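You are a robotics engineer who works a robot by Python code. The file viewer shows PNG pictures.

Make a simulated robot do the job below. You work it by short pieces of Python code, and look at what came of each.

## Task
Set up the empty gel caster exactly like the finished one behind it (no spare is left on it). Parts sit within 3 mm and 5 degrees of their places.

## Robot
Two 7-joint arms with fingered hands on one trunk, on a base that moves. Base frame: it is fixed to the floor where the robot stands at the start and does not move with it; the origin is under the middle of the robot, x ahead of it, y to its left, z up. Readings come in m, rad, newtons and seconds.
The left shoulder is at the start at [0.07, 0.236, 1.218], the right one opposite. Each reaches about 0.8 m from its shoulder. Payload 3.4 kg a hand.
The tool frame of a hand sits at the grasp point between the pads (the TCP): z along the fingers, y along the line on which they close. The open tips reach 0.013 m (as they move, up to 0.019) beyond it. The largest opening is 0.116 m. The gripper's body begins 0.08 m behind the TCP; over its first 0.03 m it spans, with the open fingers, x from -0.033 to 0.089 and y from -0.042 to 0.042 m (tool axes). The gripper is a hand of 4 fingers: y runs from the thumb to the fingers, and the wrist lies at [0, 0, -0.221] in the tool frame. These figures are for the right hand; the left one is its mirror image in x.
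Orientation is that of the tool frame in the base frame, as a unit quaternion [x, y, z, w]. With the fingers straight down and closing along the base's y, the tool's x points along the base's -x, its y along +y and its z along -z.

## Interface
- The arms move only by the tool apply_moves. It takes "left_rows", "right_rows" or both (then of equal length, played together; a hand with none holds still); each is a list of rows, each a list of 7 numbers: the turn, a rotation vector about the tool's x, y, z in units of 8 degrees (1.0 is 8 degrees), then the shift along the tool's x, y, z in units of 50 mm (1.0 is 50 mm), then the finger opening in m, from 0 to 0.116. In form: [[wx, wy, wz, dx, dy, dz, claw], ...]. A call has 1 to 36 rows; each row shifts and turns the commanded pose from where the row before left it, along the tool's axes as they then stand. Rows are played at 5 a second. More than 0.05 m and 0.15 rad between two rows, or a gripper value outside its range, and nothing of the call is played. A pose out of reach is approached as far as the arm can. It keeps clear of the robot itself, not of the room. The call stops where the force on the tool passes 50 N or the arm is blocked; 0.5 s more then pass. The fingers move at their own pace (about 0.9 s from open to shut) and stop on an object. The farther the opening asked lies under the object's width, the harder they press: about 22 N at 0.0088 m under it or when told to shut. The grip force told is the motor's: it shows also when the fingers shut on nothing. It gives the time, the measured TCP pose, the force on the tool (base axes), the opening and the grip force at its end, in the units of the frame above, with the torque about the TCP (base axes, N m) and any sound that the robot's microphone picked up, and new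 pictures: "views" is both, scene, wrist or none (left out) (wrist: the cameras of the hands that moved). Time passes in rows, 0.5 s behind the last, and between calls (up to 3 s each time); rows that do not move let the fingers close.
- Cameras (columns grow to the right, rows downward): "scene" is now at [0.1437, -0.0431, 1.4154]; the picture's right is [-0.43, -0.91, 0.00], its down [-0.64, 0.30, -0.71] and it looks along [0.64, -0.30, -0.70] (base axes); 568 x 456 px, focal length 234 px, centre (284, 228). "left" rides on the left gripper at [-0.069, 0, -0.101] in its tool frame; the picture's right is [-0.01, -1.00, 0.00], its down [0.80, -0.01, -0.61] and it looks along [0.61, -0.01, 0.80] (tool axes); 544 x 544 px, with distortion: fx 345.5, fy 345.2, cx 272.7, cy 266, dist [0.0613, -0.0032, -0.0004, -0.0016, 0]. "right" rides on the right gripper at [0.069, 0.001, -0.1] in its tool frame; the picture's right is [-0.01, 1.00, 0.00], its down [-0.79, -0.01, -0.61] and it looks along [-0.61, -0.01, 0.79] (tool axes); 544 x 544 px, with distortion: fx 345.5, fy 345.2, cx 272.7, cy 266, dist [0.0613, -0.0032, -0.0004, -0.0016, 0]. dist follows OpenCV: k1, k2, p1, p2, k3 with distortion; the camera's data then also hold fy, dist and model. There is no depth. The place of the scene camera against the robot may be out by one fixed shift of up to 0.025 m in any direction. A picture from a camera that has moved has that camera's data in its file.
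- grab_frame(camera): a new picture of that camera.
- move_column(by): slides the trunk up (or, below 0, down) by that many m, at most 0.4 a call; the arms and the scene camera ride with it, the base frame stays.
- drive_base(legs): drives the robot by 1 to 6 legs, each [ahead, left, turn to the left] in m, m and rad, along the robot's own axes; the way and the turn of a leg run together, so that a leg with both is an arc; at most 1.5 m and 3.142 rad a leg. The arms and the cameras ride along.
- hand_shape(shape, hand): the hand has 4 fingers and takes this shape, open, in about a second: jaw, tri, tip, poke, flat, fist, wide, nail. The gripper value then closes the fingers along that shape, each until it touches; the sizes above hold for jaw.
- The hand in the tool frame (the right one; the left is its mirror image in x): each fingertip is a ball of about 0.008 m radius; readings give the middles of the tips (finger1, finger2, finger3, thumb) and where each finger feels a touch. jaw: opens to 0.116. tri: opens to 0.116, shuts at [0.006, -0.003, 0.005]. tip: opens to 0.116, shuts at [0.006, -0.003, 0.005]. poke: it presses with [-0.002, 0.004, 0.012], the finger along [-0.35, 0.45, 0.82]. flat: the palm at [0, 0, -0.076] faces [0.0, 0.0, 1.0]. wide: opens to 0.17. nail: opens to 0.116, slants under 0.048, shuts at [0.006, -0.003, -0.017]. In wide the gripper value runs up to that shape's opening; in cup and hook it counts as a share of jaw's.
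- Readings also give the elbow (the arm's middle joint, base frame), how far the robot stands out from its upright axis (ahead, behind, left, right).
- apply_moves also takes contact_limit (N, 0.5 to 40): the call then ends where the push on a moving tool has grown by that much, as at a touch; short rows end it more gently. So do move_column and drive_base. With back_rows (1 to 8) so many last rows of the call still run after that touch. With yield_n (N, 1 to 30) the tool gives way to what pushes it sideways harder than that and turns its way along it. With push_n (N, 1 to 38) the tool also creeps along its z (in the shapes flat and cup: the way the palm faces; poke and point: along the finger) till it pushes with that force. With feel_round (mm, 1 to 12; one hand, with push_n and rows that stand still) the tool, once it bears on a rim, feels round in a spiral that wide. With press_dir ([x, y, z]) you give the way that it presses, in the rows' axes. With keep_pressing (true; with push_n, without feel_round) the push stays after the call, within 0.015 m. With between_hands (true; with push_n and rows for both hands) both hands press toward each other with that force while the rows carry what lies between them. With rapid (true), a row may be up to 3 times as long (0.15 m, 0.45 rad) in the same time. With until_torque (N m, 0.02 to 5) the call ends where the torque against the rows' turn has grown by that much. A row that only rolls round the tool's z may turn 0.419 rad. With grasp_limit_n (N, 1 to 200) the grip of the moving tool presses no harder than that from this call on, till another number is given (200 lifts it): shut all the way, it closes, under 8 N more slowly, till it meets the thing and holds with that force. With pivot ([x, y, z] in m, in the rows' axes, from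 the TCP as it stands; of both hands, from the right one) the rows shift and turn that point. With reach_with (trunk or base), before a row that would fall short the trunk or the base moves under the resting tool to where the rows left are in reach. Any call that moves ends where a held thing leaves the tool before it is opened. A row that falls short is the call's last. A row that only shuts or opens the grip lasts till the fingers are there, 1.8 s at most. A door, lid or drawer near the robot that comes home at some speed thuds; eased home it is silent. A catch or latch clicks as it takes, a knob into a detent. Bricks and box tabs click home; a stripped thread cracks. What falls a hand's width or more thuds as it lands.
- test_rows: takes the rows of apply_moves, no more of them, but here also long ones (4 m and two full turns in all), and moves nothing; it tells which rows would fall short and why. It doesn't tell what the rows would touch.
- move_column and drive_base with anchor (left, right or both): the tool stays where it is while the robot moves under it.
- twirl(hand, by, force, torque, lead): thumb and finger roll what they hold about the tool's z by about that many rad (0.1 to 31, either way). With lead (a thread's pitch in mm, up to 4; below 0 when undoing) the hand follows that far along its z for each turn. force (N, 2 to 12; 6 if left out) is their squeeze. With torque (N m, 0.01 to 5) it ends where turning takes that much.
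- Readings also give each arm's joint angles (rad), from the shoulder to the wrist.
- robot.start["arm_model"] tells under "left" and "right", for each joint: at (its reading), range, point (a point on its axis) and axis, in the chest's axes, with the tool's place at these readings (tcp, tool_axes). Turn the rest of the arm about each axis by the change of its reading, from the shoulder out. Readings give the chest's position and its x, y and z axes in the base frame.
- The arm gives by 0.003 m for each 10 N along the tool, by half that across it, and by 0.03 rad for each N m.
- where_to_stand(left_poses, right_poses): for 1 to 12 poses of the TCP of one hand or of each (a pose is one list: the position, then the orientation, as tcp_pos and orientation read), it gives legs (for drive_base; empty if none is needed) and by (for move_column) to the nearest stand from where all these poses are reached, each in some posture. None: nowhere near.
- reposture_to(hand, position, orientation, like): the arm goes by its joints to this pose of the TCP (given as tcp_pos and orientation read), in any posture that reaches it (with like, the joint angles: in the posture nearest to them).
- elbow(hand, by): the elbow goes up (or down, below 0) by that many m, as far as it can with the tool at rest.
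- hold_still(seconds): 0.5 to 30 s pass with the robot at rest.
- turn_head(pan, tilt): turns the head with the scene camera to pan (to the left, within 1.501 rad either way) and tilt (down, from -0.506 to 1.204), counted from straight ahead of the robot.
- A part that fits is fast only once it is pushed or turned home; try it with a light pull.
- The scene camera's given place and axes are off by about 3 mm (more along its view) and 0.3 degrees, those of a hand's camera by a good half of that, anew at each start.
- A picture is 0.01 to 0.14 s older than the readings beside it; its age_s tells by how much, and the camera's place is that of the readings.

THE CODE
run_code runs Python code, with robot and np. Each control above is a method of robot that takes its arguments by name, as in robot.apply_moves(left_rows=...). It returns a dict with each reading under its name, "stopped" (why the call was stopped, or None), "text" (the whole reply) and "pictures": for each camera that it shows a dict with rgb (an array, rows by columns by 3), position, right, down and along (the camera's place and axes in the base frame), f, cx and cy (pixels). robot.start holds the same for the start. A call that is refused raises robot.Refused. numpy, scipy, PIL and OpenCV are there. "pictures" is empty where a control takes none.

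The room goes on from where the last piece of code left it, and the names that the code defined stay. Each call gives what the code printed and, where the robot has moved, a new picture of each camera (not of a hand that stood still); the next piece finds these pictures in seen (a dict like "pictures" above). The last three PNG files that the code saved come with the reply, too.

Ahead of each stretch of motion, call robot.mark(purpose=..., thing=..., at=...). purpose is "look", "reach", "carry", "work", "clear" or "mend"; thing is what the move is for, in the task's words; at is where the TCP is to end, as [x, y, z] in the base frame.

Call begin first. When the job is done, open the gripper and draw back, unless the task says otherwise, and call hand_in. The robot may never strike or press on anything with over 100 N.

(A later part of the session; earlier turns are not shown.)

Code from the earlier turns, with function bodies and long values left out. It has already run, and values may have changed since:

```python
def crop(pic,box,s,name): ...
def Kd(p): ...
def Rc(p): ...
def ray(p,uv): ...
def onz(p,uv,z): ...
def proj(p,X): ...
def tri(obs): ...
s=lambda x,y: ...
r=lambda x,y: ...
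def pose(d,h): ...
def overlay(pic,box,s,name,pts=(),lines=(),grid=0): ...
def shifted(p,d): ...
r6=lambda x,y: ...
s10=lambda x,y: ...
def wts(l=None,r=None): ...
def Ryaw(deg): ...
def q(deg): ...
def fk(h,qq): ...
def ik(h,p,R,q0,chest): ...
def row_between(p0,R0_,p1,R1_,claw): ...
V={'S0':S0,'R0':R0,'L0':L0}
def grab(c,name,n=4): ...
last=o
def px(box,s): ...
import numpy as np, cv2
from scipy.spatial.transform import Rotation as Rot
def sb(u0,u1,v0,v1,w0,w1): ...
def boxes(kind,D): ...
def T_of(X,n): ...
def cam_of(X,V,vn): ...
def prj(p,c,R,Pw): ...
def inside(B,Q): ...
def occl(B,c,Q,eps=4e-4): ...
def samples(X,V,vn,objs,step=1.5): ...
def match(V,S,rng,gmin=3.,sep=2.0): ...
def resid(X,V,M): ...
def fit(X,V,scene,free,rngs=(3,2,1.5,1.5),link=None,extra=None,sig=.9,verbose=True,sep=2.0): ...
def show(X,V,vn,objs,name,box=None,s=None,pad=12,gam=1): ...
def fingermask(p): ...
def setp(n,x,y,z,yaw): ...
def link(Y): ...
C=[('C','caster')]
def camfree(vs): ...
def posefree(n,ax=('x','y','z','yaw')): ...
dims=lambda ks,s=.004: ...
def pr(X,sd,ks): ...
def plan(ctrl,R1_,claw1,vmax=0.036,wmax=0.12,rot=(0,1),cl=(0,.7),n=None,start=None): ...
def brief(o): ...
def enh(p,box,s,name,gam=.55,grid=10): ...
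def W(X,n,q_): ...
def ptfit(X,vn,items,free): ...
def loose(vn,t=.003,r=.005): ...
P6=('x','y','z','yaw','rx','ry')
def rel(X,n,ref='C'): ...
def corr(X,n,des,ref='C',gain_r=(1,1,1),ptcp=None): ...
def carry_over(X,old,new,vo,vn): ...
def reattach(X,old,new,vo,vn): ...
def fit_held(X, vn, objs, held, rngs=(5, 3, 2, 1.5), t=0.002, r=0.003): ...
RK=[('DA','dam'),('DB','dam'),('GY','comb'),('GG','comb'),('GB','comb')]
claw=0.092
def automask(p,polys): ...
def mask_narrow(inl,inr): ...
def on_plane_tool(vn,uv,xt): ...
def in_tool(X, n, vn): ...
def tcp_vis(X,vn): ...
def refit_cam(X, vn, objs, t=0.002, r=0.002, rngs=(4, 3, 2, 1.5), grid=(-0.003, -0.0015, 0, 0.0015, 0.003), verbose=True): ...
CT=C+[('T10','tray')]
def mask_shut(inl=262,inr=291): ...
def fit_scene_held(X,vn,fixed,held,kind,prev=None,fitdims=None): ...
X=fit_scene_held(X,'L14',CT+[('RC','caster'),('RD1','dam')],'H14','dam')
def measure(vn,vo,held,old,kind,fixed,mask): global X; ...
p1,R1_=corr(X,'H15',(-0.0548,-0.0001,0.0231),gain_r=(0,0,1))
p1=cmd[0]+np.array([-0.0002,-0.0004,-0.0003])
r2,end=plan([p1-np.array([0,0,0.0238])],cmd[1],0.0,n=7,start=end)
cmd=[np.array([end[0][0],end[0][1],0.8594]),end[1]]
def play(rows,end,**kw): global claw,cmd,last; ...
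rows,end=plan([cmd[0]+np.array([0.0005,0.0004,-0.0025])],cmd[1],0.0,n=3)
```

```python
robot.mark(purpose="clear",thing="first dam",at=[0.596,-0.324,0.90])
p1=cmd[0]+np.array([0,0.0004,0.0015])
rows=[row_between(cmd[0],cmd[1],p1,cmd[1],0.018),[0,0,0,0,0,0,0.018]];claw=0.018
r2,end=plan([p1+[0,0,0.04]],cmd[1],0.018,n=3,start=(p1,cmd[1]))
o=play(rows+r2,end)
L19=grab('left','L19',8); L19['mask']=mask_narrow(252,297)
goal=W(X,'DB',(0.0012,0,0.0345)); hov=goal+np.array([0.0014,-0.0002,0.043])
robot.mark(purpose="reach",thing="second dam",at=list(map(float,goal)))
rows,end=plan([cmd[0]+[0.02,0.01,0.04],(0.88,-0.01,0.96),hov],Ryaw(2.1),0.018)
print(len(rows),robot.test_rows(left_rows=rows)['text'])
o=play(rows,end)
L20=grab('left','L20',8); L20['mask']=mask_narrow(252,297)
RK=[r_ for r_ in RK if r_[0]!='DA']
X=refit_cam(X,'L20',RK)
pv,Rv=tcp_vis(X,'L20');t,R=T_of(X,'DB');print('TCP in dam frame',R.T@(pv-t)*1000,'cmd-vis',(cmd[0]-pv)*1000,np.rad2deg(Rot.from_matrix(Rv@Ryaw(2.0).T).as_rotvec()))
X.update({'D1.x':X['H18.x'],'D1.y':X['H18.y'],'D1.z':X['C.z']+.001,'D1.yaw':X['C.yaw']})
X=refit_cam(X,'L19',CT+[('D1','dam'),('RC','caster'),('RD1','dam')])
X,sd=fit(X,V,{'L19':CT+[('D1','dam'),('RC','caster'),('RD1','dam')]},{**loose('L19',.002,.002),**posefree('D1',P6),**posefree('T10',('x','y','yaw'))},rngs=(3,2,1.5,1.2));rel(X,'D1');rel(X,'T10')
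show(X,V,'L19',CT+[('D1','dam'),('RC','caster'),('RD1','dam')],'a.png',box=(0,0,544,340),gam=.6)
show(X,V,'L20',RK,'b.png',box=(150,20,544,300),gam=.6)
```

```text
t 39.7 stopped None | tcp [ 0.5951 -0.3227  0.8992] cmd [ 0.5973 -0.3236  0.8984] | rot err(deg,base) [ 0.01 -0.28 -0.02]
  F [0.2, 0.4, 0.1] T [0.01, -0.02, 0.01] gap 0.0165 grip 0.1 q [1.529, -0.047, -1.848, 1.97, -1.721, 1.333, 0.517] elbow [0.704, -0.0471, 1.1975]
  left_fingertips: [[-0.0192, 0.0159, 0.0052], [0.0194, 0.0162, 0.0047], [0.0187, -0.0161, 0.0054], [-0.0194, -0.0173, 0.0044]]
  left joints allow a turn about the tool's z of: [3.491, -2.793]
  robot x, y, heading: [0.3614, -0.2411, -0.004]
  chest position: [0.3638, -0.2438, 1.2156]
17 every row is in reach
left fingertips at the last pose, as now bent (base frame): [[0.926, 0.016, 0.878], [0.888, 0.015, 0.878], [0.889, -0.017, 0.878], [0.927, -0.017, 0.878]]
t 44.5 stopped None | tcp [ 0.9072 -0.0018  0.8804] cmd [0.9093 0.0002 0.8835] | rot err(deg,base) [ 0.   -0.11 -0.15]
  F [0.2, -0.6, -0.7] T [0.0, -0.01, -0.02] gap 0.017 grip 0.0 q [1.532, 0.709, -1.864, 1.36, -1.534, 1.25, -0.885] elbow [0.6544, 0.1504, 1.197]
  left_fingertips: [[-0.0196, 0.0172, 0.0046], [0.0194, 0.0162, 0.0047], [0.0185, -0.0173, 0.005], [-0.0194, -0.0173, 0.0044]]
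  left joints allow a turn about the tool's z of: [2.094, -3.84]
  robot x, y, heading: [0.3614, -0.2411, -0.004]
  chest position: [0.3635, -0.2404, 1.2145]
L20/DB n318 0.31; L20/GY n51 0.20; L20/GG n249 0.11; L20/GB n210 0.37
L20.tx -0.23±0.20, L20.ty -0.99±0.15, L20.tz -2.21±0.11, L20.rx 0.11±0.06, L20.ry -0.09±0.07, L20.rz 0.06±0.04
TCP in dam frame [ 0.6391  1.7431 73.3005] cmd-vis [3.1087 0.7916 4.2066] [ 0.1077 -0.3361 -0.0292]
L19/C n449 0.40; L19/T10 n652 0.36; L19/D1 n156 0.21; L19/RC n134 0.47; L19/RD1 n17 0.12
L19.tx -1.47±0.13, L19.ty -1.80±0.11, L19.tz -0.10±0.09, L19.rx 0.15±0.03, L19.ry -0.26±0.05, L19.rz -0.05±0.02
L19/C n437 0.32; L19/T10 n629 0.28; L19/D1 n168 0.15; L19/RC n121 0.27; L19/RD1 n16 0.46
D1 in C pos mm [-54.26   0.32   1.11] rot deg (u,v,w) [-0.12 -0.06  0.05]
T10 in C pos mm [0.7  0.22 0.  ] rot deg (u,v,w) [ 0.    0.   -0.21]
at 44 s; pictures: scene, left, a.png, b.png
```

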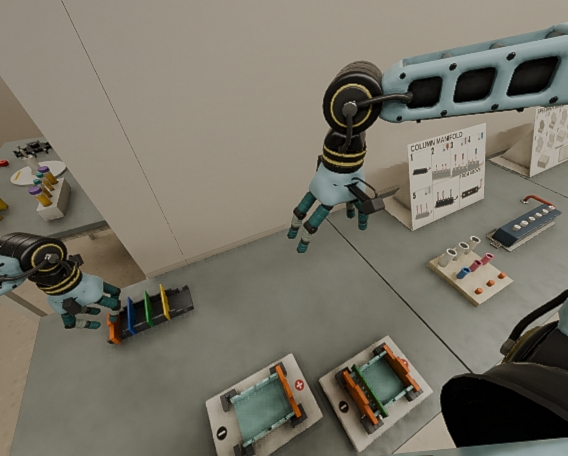

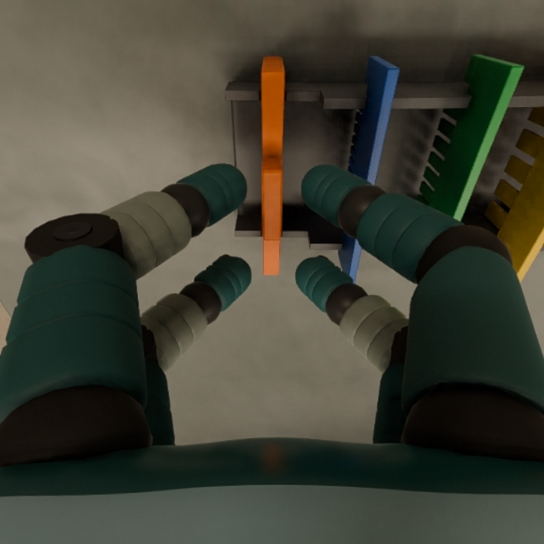

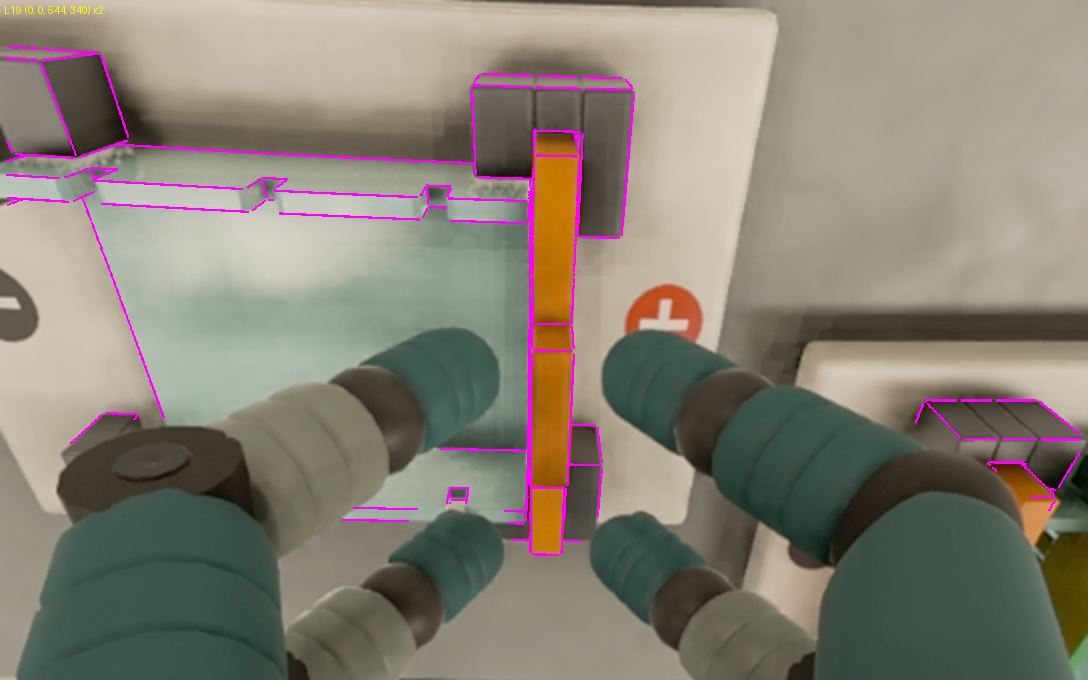

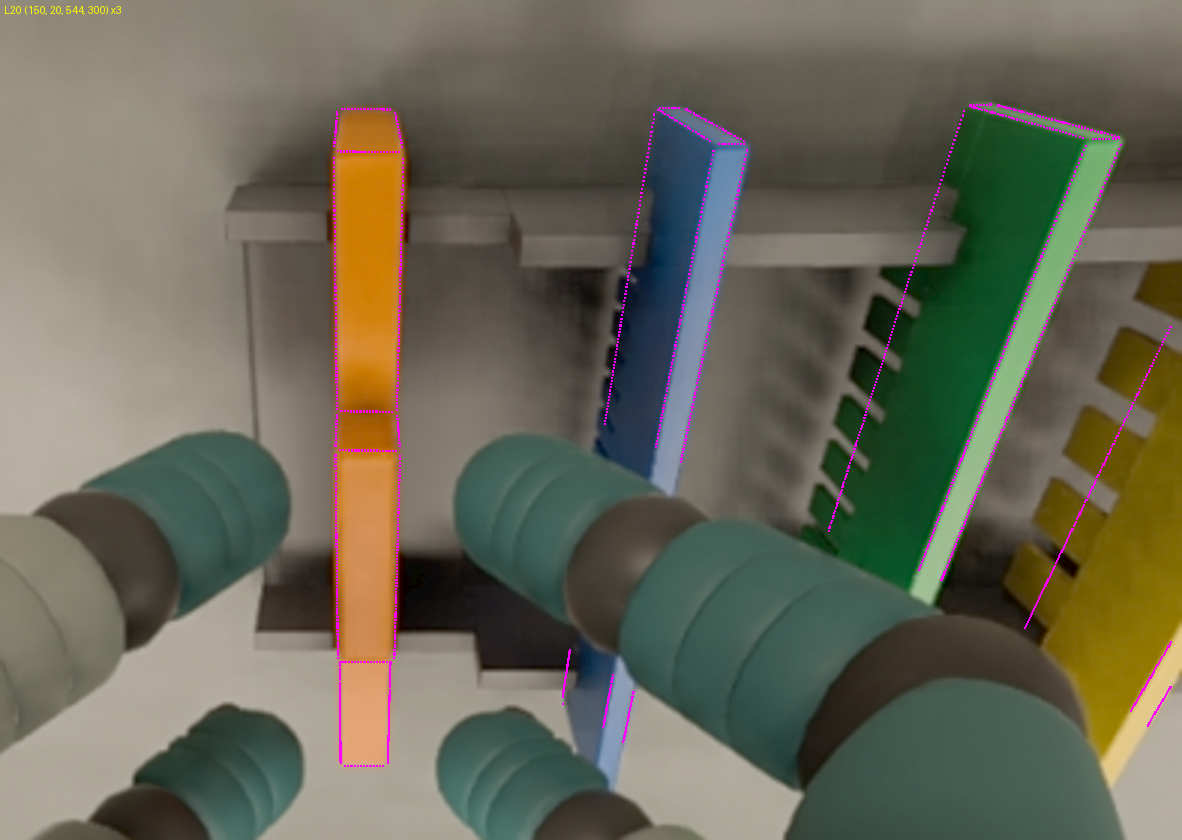

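```python
p1=goal+np.array([0.002,0.0001,0.0022])
rows,end=plan([p1],Ryaw(2.1),0.018,n=5)
o=play(rows,end,contact_limit=5)
L21=grab('left','L21',6); L21['mask']=mask_narrow(252,297)
X=refit_cam(X,'L21',RK)
pv,Rv=tcp_vis(X,'L21');t,R=T_of(X,'DB');print('TCP in dam frame',R.T@(pv-t)*1000,'cmd-vis',(cmd[0]-pv)*1000,np.rad2deg(Rot.from_matrix(Rv@Ryaw(2.0).T).as_rotvec()))
show(X,V,'L21',RK,'a.png',box=(150,50,544,360),gam=.6)
```

```text
t 46.6 stopped None | tcp [ 0.908  -0.0016  0.8417] cmd [0.9099 0.0005 0.8427] | rot err(deg,base) [ 0.   -0.11 -0.15]
  F [0.2, 0.2, -0.1] T [0.01, -0.02, 0.01] gap 0.017 grip 0.0 q [1.456, 0.67, -1.876, 1.285, -1.555, 1.182, -0.908] elbow [0.6596, 0.1433, 1.1778]
  left_fingertips: [[-0.0196, 0.0172, 0.0046], [0.0194, 0.0162, 0.0047], [0.0185, -0.0173, 0.005], [-0.0194, -0.0173, 0.0044]]
  left joints allow a turn about the tool's z of: [2.094, -3.84]
  robot x, y, heading: [0.3614, -0.2411, -0.004]
  chest position: [0.3637, -0.2405, 1.2145]
L21/DB n379 0.21; L21/GG n84 0.27; L21/GB n203 0.40
L21.tx -0.88±0.14, L21.ty -0.81±0.11, L21.tz -1.42±0.10, L21.rx 0.13±0.06, L21.ry -0.03±0.07, L21.rz 0.24±0.03
TCP in dam frame [ 1.1069  0.3066 34.8267] cmd-vis [2.3029 0.2071 1.8742] [ 0.1142 -0.3041  0.1445]
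at 47 s; pictures: scene, left, a.png
```

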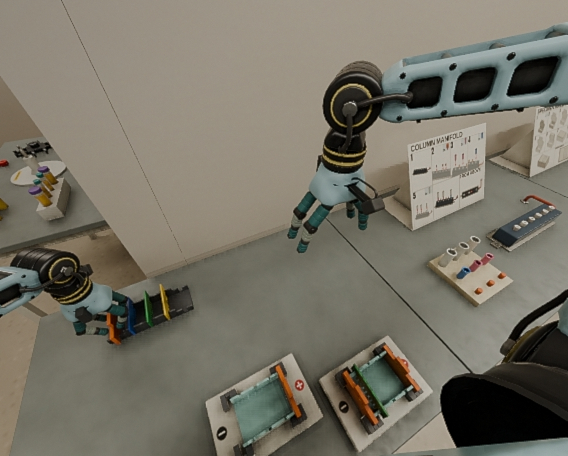

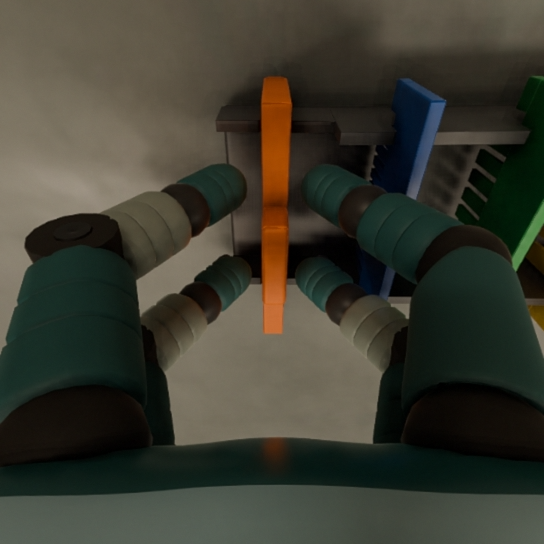

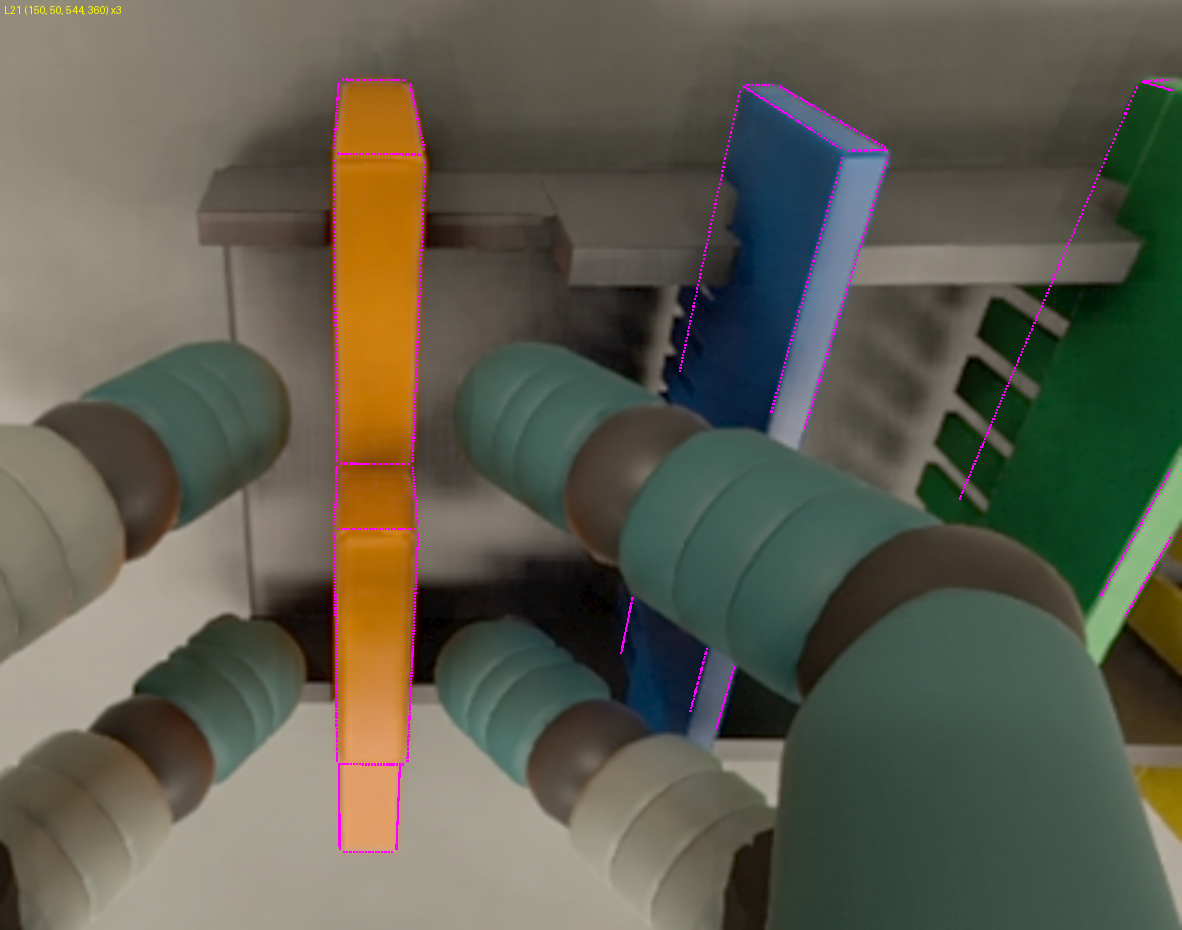

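```python
o=play([[0,0,0,0,0,0,0.0],[0,0,0,0,0,0,0.0]],cmd)
L22=grab('left','L22',4); L22['mask']=mask_shut()
assert o['left_finger_force']>10 and len(o.get('left_touch',[]))>=4
robot.mark(purpose="carry",thing="second dam",at=[0.592,-0.214,0.859])
hov=np.array([0.5922,-0.2135,0.8975])
rows,end=plan([cmd[0]+[0,0,0.034]],cmd[1],0.0,n=3)
r2,end=plan([end[0]+[0,0,0.05],(0.70,-0.15,0.945),(hov[0],hov[1],0.96),hov+[0,0,0.018]],Ryaw(2.15),0.0,start=end)
r3,end=plan([hov],end[1],0.0,n=4,start=end)
print(len(rows+r2+r3),robot.test_rows(left_rows=rows+r2+r3)['text'])
o=play(rows+r2+r3,end)
X=refit_cam(X,'L22',RK)
X.update({'H22.'+a:X.get('DB.'+a,0) for a in P6})
X,sd=fit(X,V,{'L22':[('H22','dam')]},{**{'H22.'+a:(None,.002) for a in 'xyz'},**{'H22.'+a:(None,.02) for a in('yaw','rx','ry')}},rngs=(3,2,1.5))
CTD=CT+[('D1','dam')]
measure('L23','L22','H23','H22','dam',CTD,mask_shut())
show(X,V,'L23',CTD+[('H23','dam')],'c.png',box=(180,0,544,360),gam=.6)
```

```text
t 48.0 stopped None | tcp [ 0.9079 -0.0013  0.8414] cmd [0.9099 0.0005 0.8427] | rot err(deg,base) [ 0.   -0.11 -0.15]
  F [0.2, 0.2, 0.4] T [-0.01, -0.03, -0.03] gap 0.0053 grip 15.6 q [1.456, 0.67, -1.876, 1.285, -1.555, 1.18, -0.908] elbow [0.6596, 0.1433, 1.1778]
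  left_mean force: [-0.06, 0.11, 0.35]
  left_fingertips: [[-0.0191, 0.0098, 0.0038], [0.0184, 0.0089, 0.0037], [0.019, -0.0087, 0.0039], [-0.0194, -0.009, 0.0035]]
  left_touch: [[-0.0188, 0.005, 0.0037], [0.0195, 0.0036, 0.0041], [0.0188, -0.0033, 0.0041], [-0.0187, -0.0036, 0.0042]]
  left joints allow a turn about the tool's z of: [2.094, -3.84]
  robot x, y, heading: [0.3614, -0.2411, -0.004]
  chest position: [0.3636, -0.2405, 1.2145]
22 every row is in reach
left fingertips at the last pose, as now bent (base frame): [[0.609, -0.203, 0.893], [0.571, -0.206, 0.893], [0.572, -0.224, 0.893], [0.61, -0.222, 0.893]]
t 53.4 stopped None | tcp [ 0.591  -0.2159  0.8975] cmd [ 0.5922 -0.2135  0.8975] | rot err(deg,base) [-0.23 -0.12 -0.2 ]
  F [0.4, 1.0, -0.4] T [0.04, -0.02, 0.0] gap 0.0053 grip 16.0 q [1.553, 0.339, -1.929, 2.346, -1.848, 1.325, 0.513] elbow [0.6979, 0.0578, 1.204]
  left_fingertips: [[-0.0187, 0.009, 0.0034], [0.0184, 0.0089, 0.0037], [0.019, -0.0087, 0.0039], [-0.0194, -0.009, 0.0035]]
  left_touch: [[-0.0188, 0.0032, 0.004], [0.0192, 0.004, 0.0031], [0.0186, -0.0041, 0.0041], [-0.0187, -0.004, 0.004]]
  left joints allow a turn about the tool's z of: [3.491, -2.618]
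  robot x, y, heading: [0.3614, -0.2411, -0.004]
  chest position: [0.3628, -0.2418, 1.2155]
L22/DB n136 0.45; L22/GY n16 1.16; L22/GG n113 0.17; L22/GB n216 0.39
L22.tx -0.64±0.14, L22.ty -0.62±0.11, L22.tz -2.71±0.12, L22.rx -0.18±0.06, L22.ry 0.08±0.07, L22.rz 0.13±0.04
L22/H22 n333 0.24
L23/C n350 0.35; L23/T10 n617 0.36; L23/D1 n64 0.56
L23.tx -1.01±0.14, L23.ty -1.99±0.23, L23.tz -0.28±0.14, L23.rx -0.01±0.08, L23.ry -0.20±0.05, L23.rz -0.08±0.03
H23 in C pos mm [53.83  0.19 40.44] rot deg (u,v,w) [-0.46  1.51  0.39]
L23/C n333 0.32; L23/T10 n570 0.30; L23/D1 n56 0.58; L23/H23 n296 0.17
H23 in C pos mm [53.84 -0.02 40.31] rot deg (u,v,w) [-0.54  1.14  0.24]
H23.x 591.24±0.13, H23.y -215.99±0.12, H23.z 863.93±0.23, H23.yaw 91.92±0.05, H23.rx -0.54±0.14, H23.ry 1.14±0.17
at 53 s; pictures: scene, left, a.png, b.png, c.png
```

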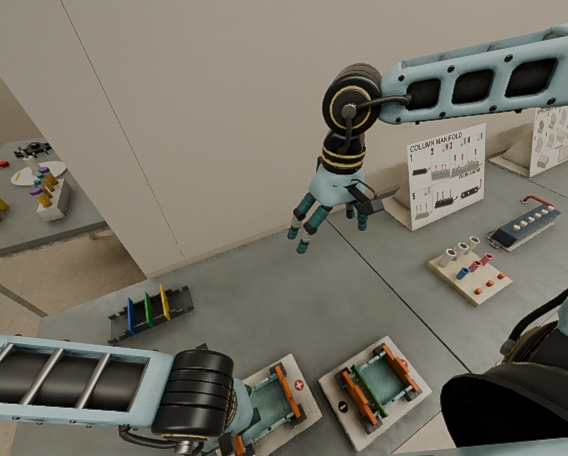

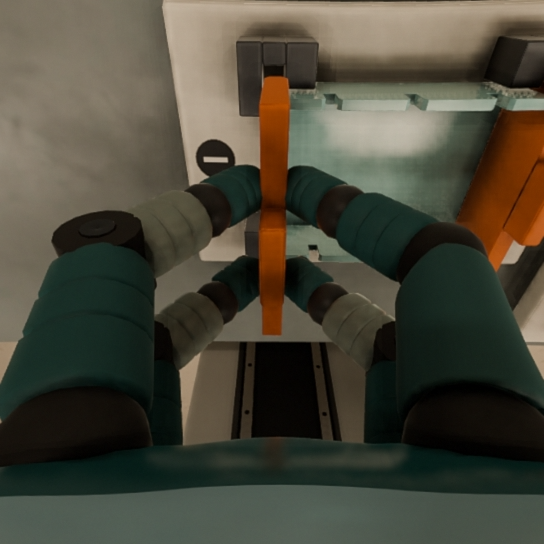

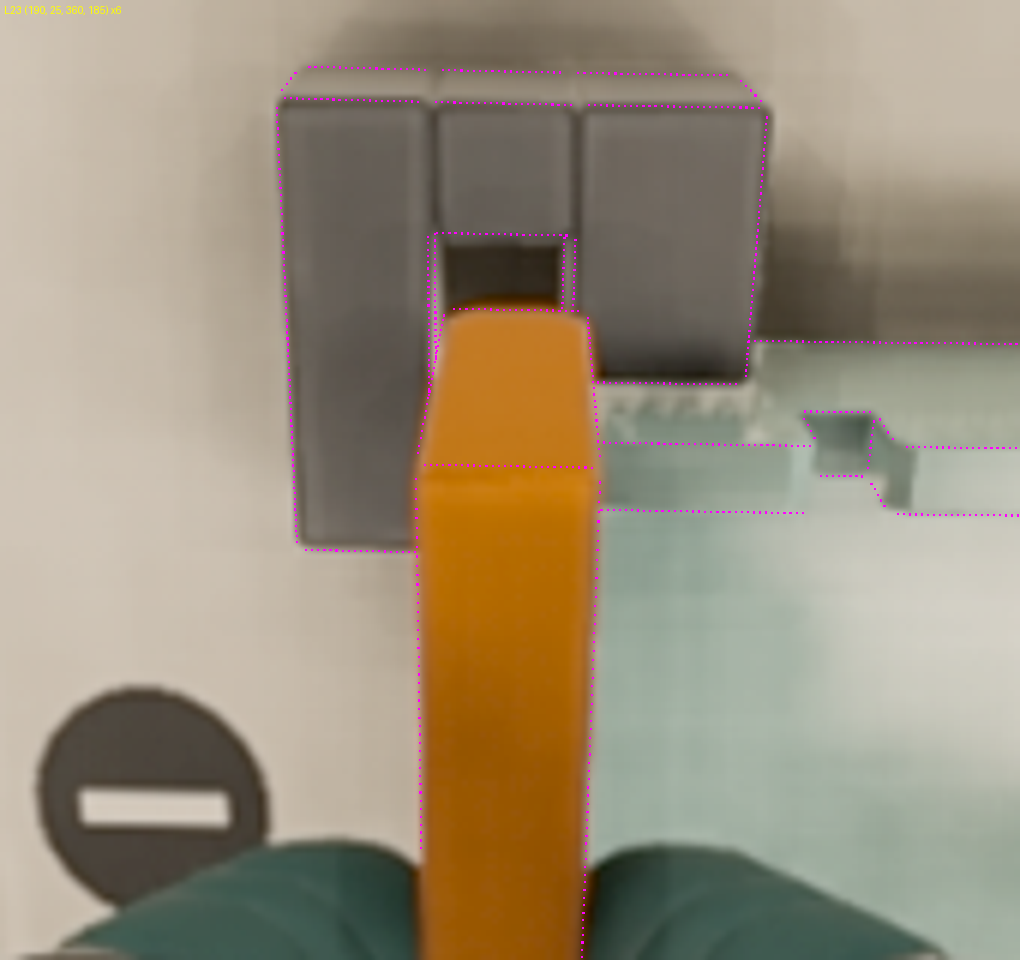

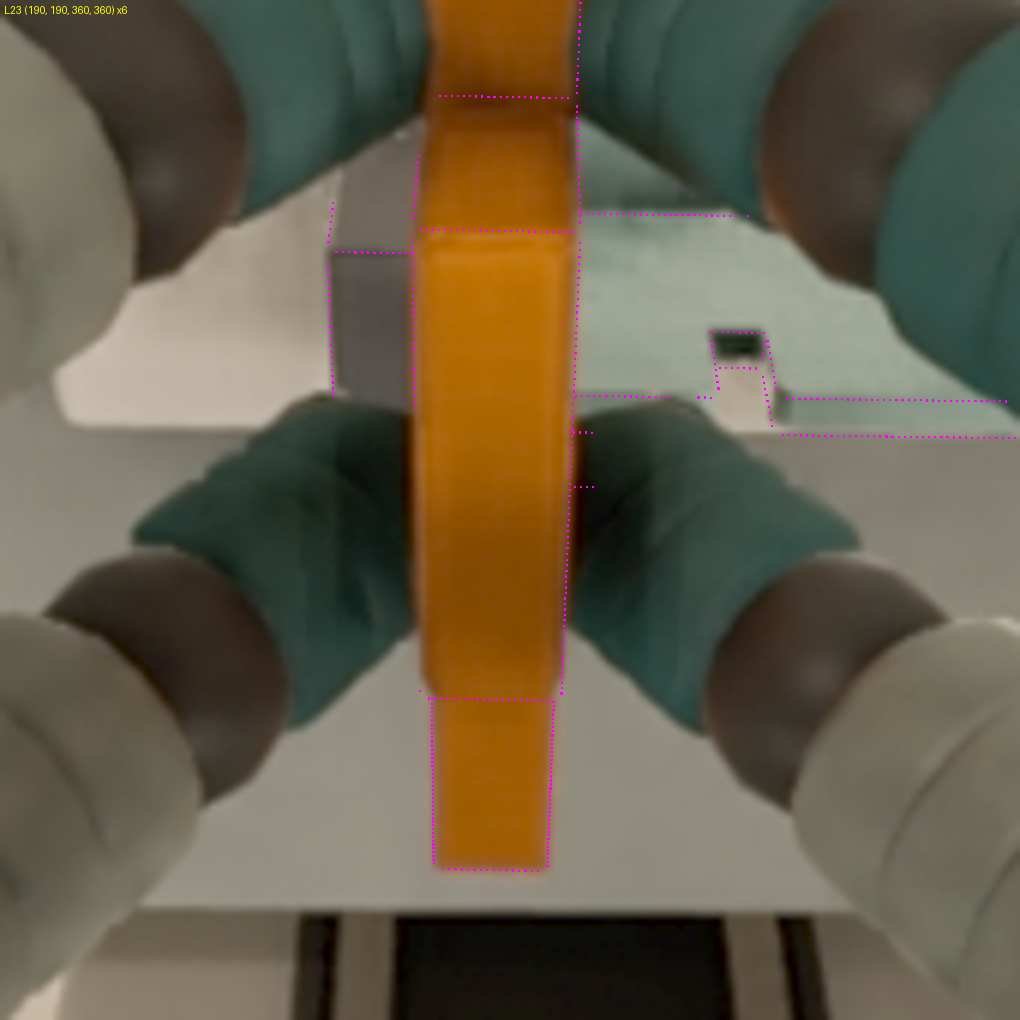

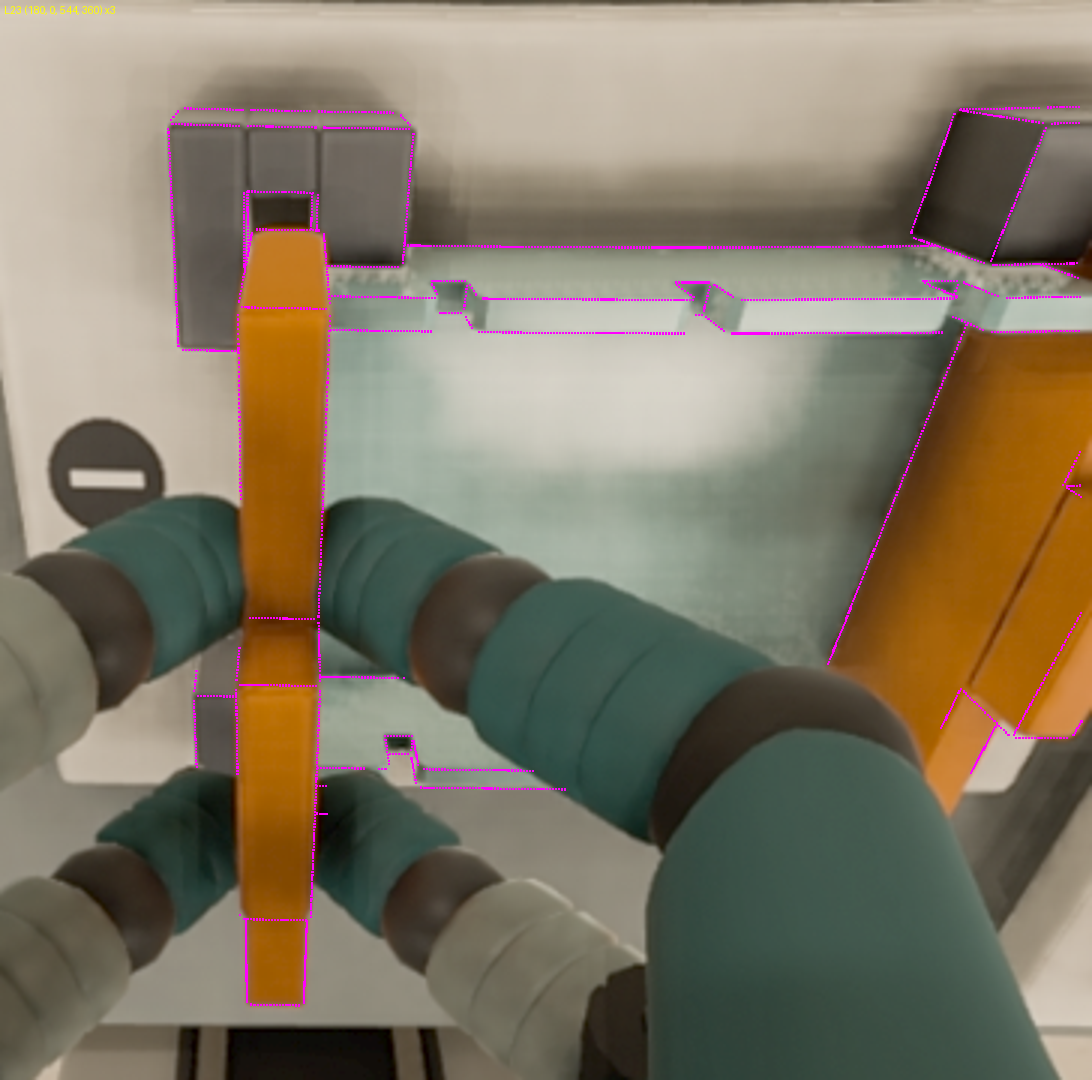

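```python
p1,R1_=corr(X,'H23',(0.0553,0,0.0378),gain_r=(.7,.8,1))
rows,end=plan([p1],R1_,0.0,n=2)
r2,end=plan([p1-np.array([0,0,0.012])],R1_,0.0,n=4,start=end)
o=play(rows+r2,end,contact_limit=3)
measure('L24','L23','H24','H23','dam',CTD,mask_shut())
```

```text
shift mm [ 0.17  0.93 -2.51] turn deg [ 0.9   0.41 -0.24]
t 55.1 stopped None | tcp [ 0.5912 -0.2138  0.883 ] cmd [ 0.5924 -0.2126  0.883 ] | rot err(deg,base) [-0.33 -0.17  0.15]
  F [0.6, 0.1, 0.1] T [-0.02, 0.01, 0.0] gap 0.0053 grip 16.1 q [1.525, 0.325, -1.965, 2.321, -1.883, 1.312, 0.513] elbow [0.698, 0.0581, 1.1947]
  left_fingertips: [[-0.0187, 0.009, 0.0034], [0.0184, 0.0089, 0.0037], [0.019, -0.0087, 0.0039], [-0.0194, -0.009, 0.0035]]
  left_touch: [[-0.0187, 0.0042, 0.0044], [0.0192, 0.0042, 0.0037], [0.0194, -0.0043, 0.0038], [-0.0191, -0.0039, 0.0043]]
  left joints allow a turn about the tool's z of: [3.491, -2.618]
  robot x, y, heading: [0.3614, -0.2411, -0.004]
  chest position: [0.3627, -0.2418, 1.2155]
L24/C n324 0.29; L24/T10 n627 0.34; L24/D1 n37 0.87
L24.tx -0.58±0.12, L24.ty -0.99±0.18, L24.tz 0.67±0.13, L24.rx 0.22±0.07, L24.ry -0.21±0.04, L24.rz -0.09±0.03
H24 in C pos mm [56.09  1.5  25.08] rot deg (u,v,w) [-0.28  0.33  0.21]
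L24/C n297 0.23; L24/T10 n584 0.28; L24/D1 n38 0.55; L24/H24 n290 0.17
H24 in C pos mm [56.08  1.64 24.75] rot deg (u,v,w) [-0.24  0.32  0.2 ]
H24.x 589.51±0.13, H24.y -213.80±0.10, H24.z 848.37±0.23, H24.yaw 91.88±0.05, H24.rx -0.24±0.13, H24.ry 0.32±0.15
at 55 s; pictures: scene, left, a.png, b.png
```

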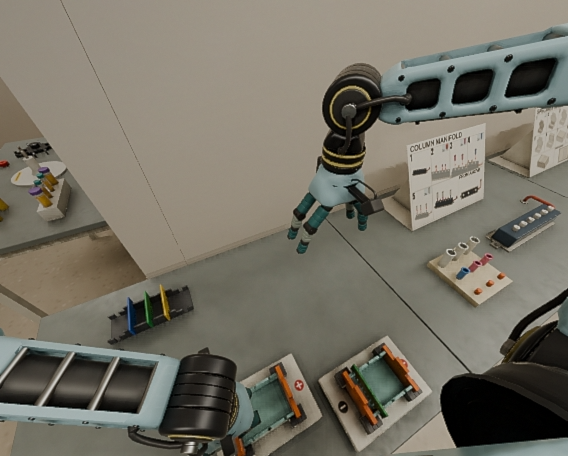

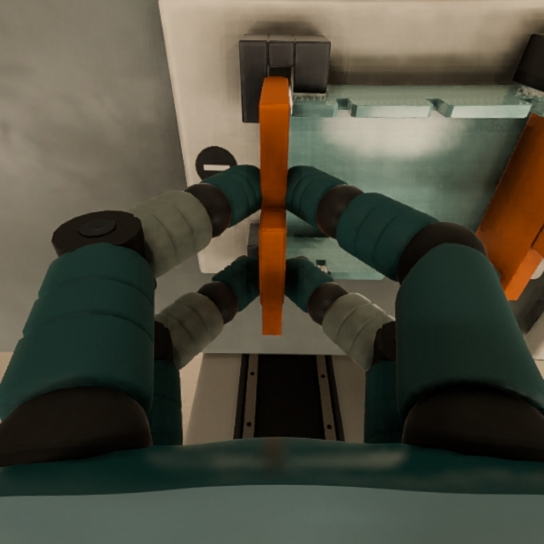

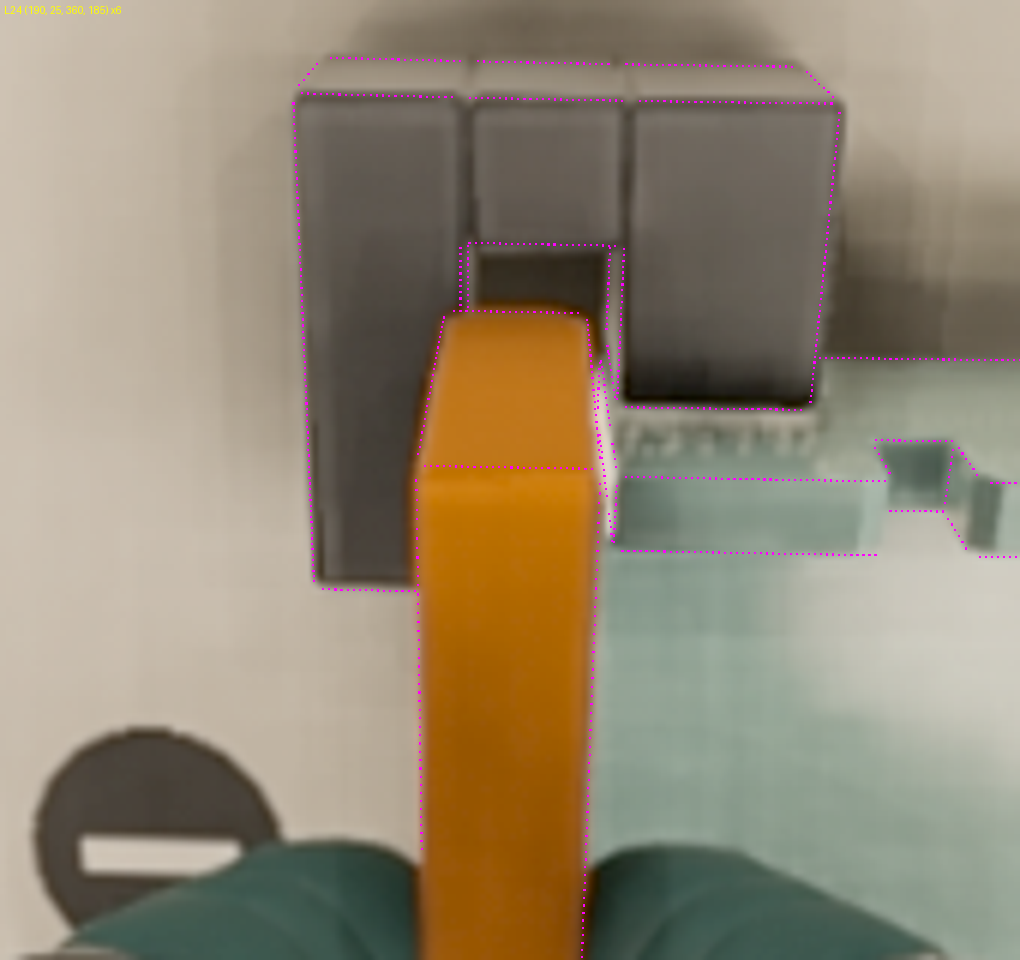

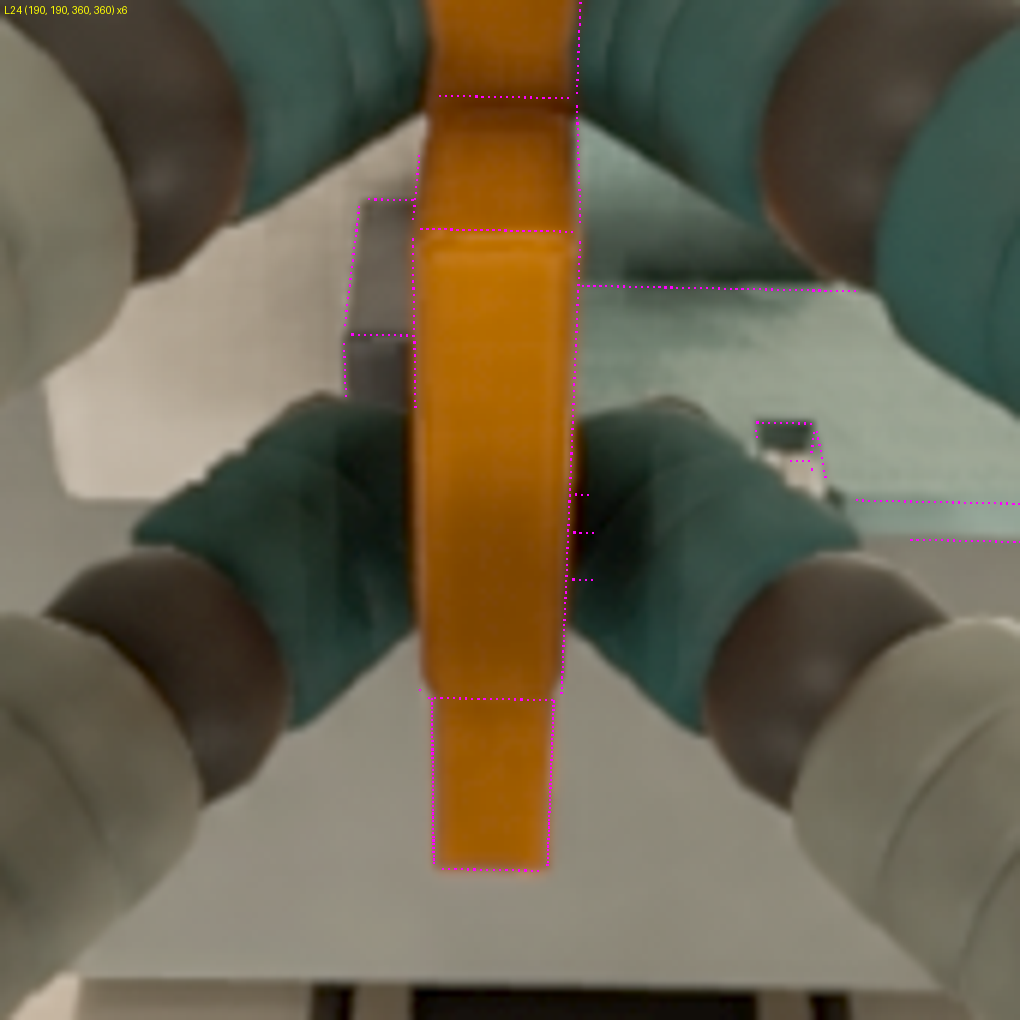

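```python
p1,R1_=corr(X,'H24',(0.0548,0.0001,0.0241),gain_r=(0,0,.7))
rows,end=plan([p1],R1_,0.0,n=2)
o=play(rows,end,contact_limit=3)
measure('L25','L24','H25','H24','dam',CTD,mask_shut())
```

```text
shift mm [ 1.58 -1.24 -0.65] turn deg [ 0.    0.   -0.14]
t 55.9 stopped None | tcp [ 0.5915 -0.2151  0.8849] cmd [ 0.594  -0.2138  0.8823] | rot err(deg,base) [-0.33 -0.17  0.29]
  F [0.9, -0.4, -0.4] T [0.03, -0.01, 0.01] gap 0.0054 grip 16.1 q [1.525, 0.323, -1.963, 2.313, -1.88, 1.312, 0.506] elbow [0.7002, 0.0548, 1.1946]
  left_fingertips: [[-0.0187, 0.009, 0.0034], [0.0184, 0.0089, 0.0037], [0.019, -0.0087, 0.0039], [-0.0194, -0.009, 0.0035]]
  left_touch: [[-0.0188, 0.004, 0.004], [0.0187, 0.0043, 0.0034], [0.0188, -0.0042, 0.0035], [-0.0186, -0.0036, 0.0044]]
  left joints allow a turn about the tool's z of: [3.491, -2.618]
  robot x, y, heading: [0.3614, -0.2411, -0.004]
  chest position: [0.3628, -0.2418, 1.2155]
L25/C n313 0.26; L25/T10 n632 0.37; L25/D1 n33 0.53
L25.tx -0.77±0.12, L25.ty -0.24±0.18, L25.tz -0.13±0.13, L25.rx 0.26±0.07, L25.ry -0.26±0.05, L25.rz -0.06±0.03
H25 in C pos mm [55.56 -0.13 24.9 ] rot deg (u,v,w) [-0.25  0.32  0.21]
L25/C n304 0.23; L25/T10 n598 0.34; L25/D1 n34 0.56; L25/H25 n290 0.19
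H25 in C pos mm [55.45 -0.11 24.88] rot deg (u,v,w) [-0.12  0.48  0.15]
H25.x 591.27±0.11, H25.y -214.38±0.12, H25.z 848.50±0.22, H25.yaw 91.84±0.06, H25.rx -0.12±0.12, H25.ry 0.48±0.17
at 56 s; pictures: scene, a.png, b.png
```

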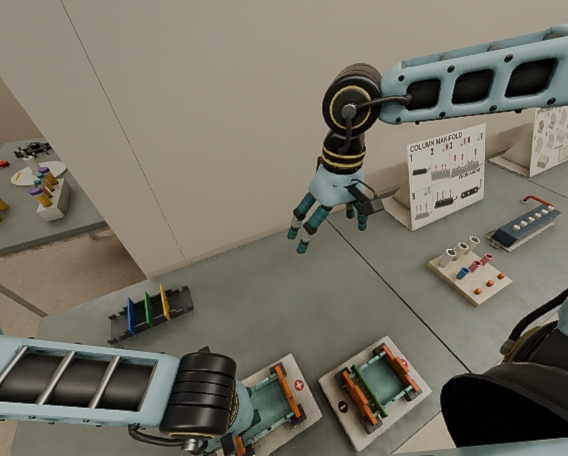

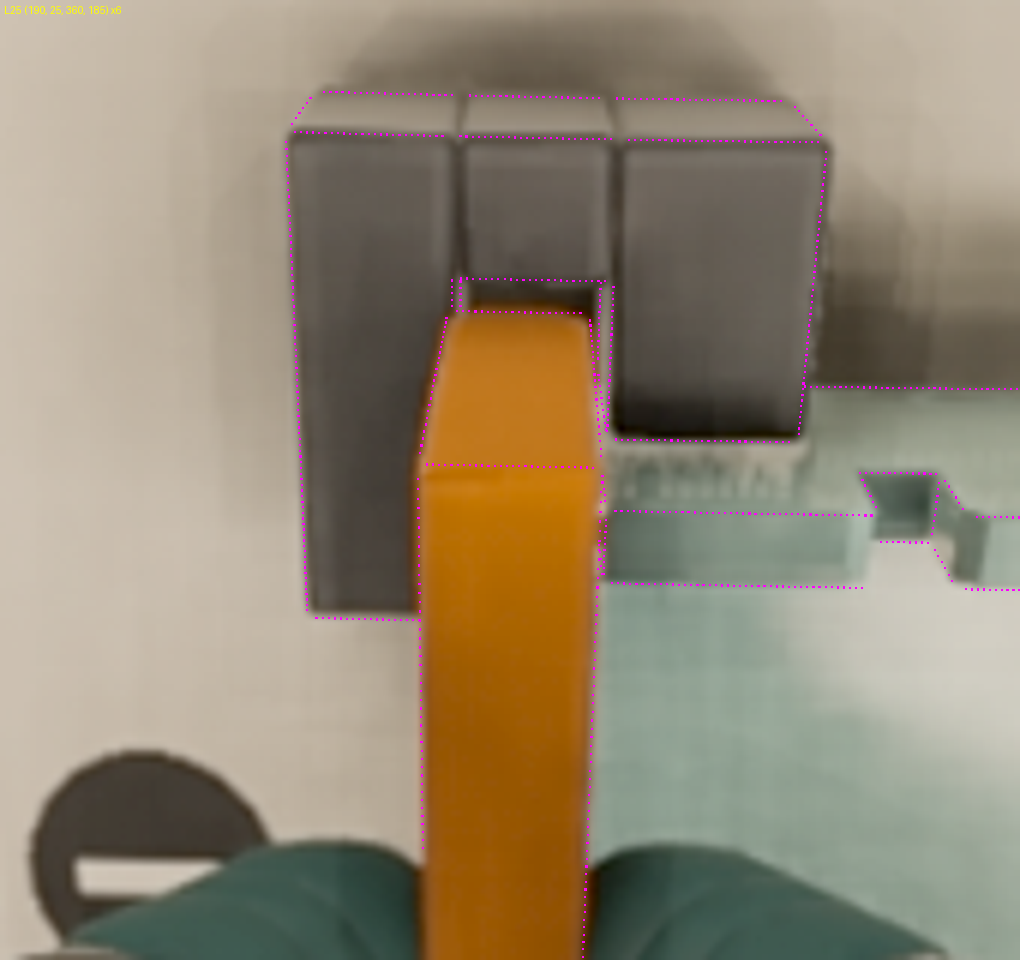

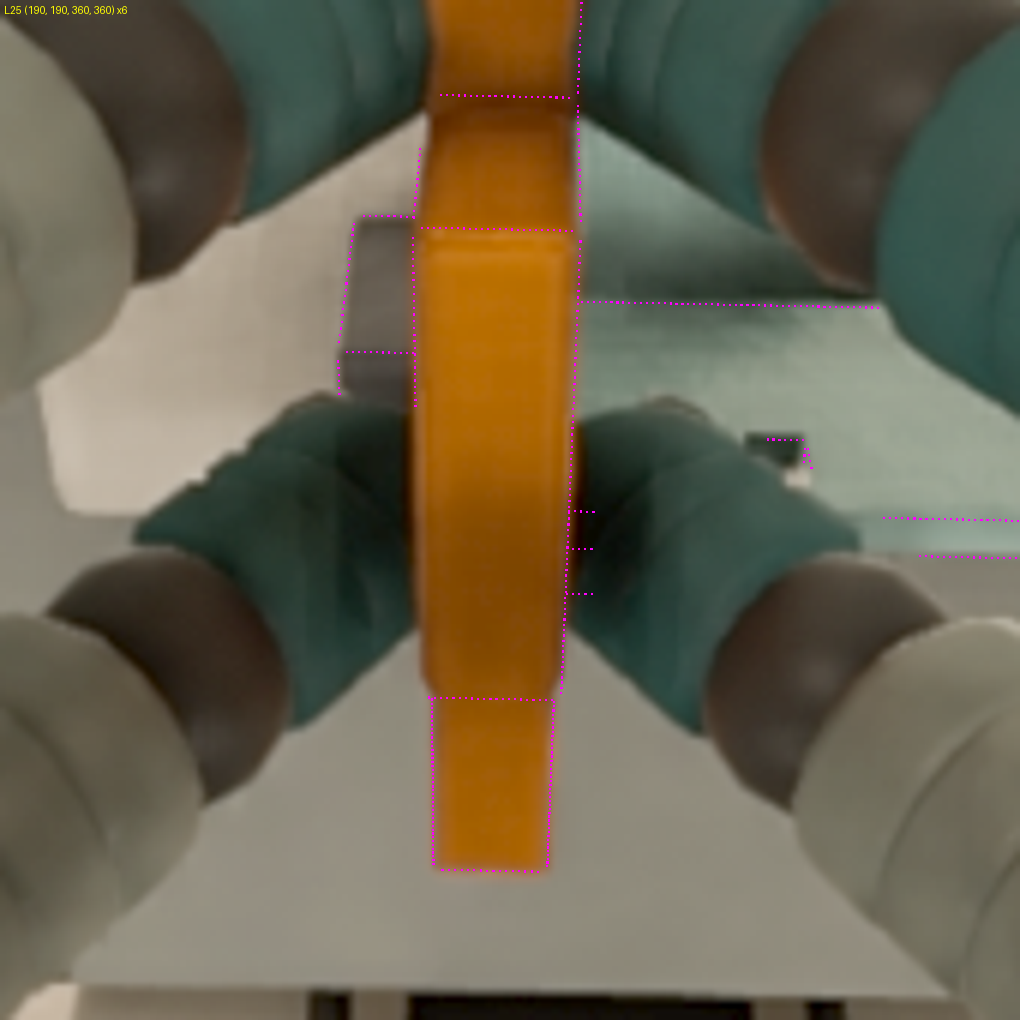

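```python
p1=cmd[0]+np.array([0.0,-0.0003,-0.0005])
rows,end=plan([p1],cmd[1],0.0,n=1)
r2,end=plan([p1-np.array([0,0,0.0245])],cmd[1],0.0,n=8,start=end)
o=play(rows+r2+[[0]*7],end,contact_limit=5)
measure('L26','L25','H26','H25','dam',CTD,mask_shut())
```

```text
t 58.1 stopped None | tcp [ 0.5928 -0.2148  0.8598] cmd [ 0.594  -0.2141  0.8573] | rot err(deg,base) [-0.33 -0.28  0.29]
  F [0.8, 0.4, 4.4] T [0.04, 0.03, 0.01] gap 0.0054 grip 16.3 q [1.503, 0.297, -2.025, 2.271, -1.934, 1.269, 0.513] elbow [0.7011, 0.0511, 1.1834]
  left_fingertips: [[-0.0187, 0.009, 0.0034], [0.0184, 0.0089, 0.0037], [0.019, -0.0087, 0.0039], [-0.0194, -0.009, 0.0035]]
  left_touch: [[-0.0188, 0.0042, 0.0038], [0.0188, 0.0042, 0.0033], [0.0188, -0.0044, 0.0036], [-0.0192, -0.0044, 0.0042]]
  left joints allow a turn about the tool's z of: [3.665, -2.967]
  robot x, y, heading: [0.3614, -0.2411, -0.004]
  chest position: [0.364, -0.2423, 1.2156]
L26/C n283 0.40; L26/T10 n609 0.55; L26/D1 n6 0.60
L26.tx -0.52±0.10, L26.ty 0.08±0.13, L26.tz -0.61±0.11, L26.rx 0.09±0.06, L26.ry -0.16±0.05, L26.rz -0.12±0.03
H26 in C pos mm [54.12 -0.54  0.89] rot deg (u,v,w) [-0.11  0.62  0.18]
L26/C n275 0.43; L26/T10 n554 0.45; L26/D1 n5 0.77; L26/H26 n261 0.16
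H26 in C pos mm [54.36  0.01  1.01] rot deg (u,v,w) [0.25 0.18 0.04]
H26.x 591.19±0.19, H26.y -215.47±0.16, H26.z 824.63±0.21, H26.yaw 91.73±0.06, H26.rx 0.25±0.17, H26.ry 0.18±0.21
at 58 s; pictures: scene, left, a.png, b.png
```

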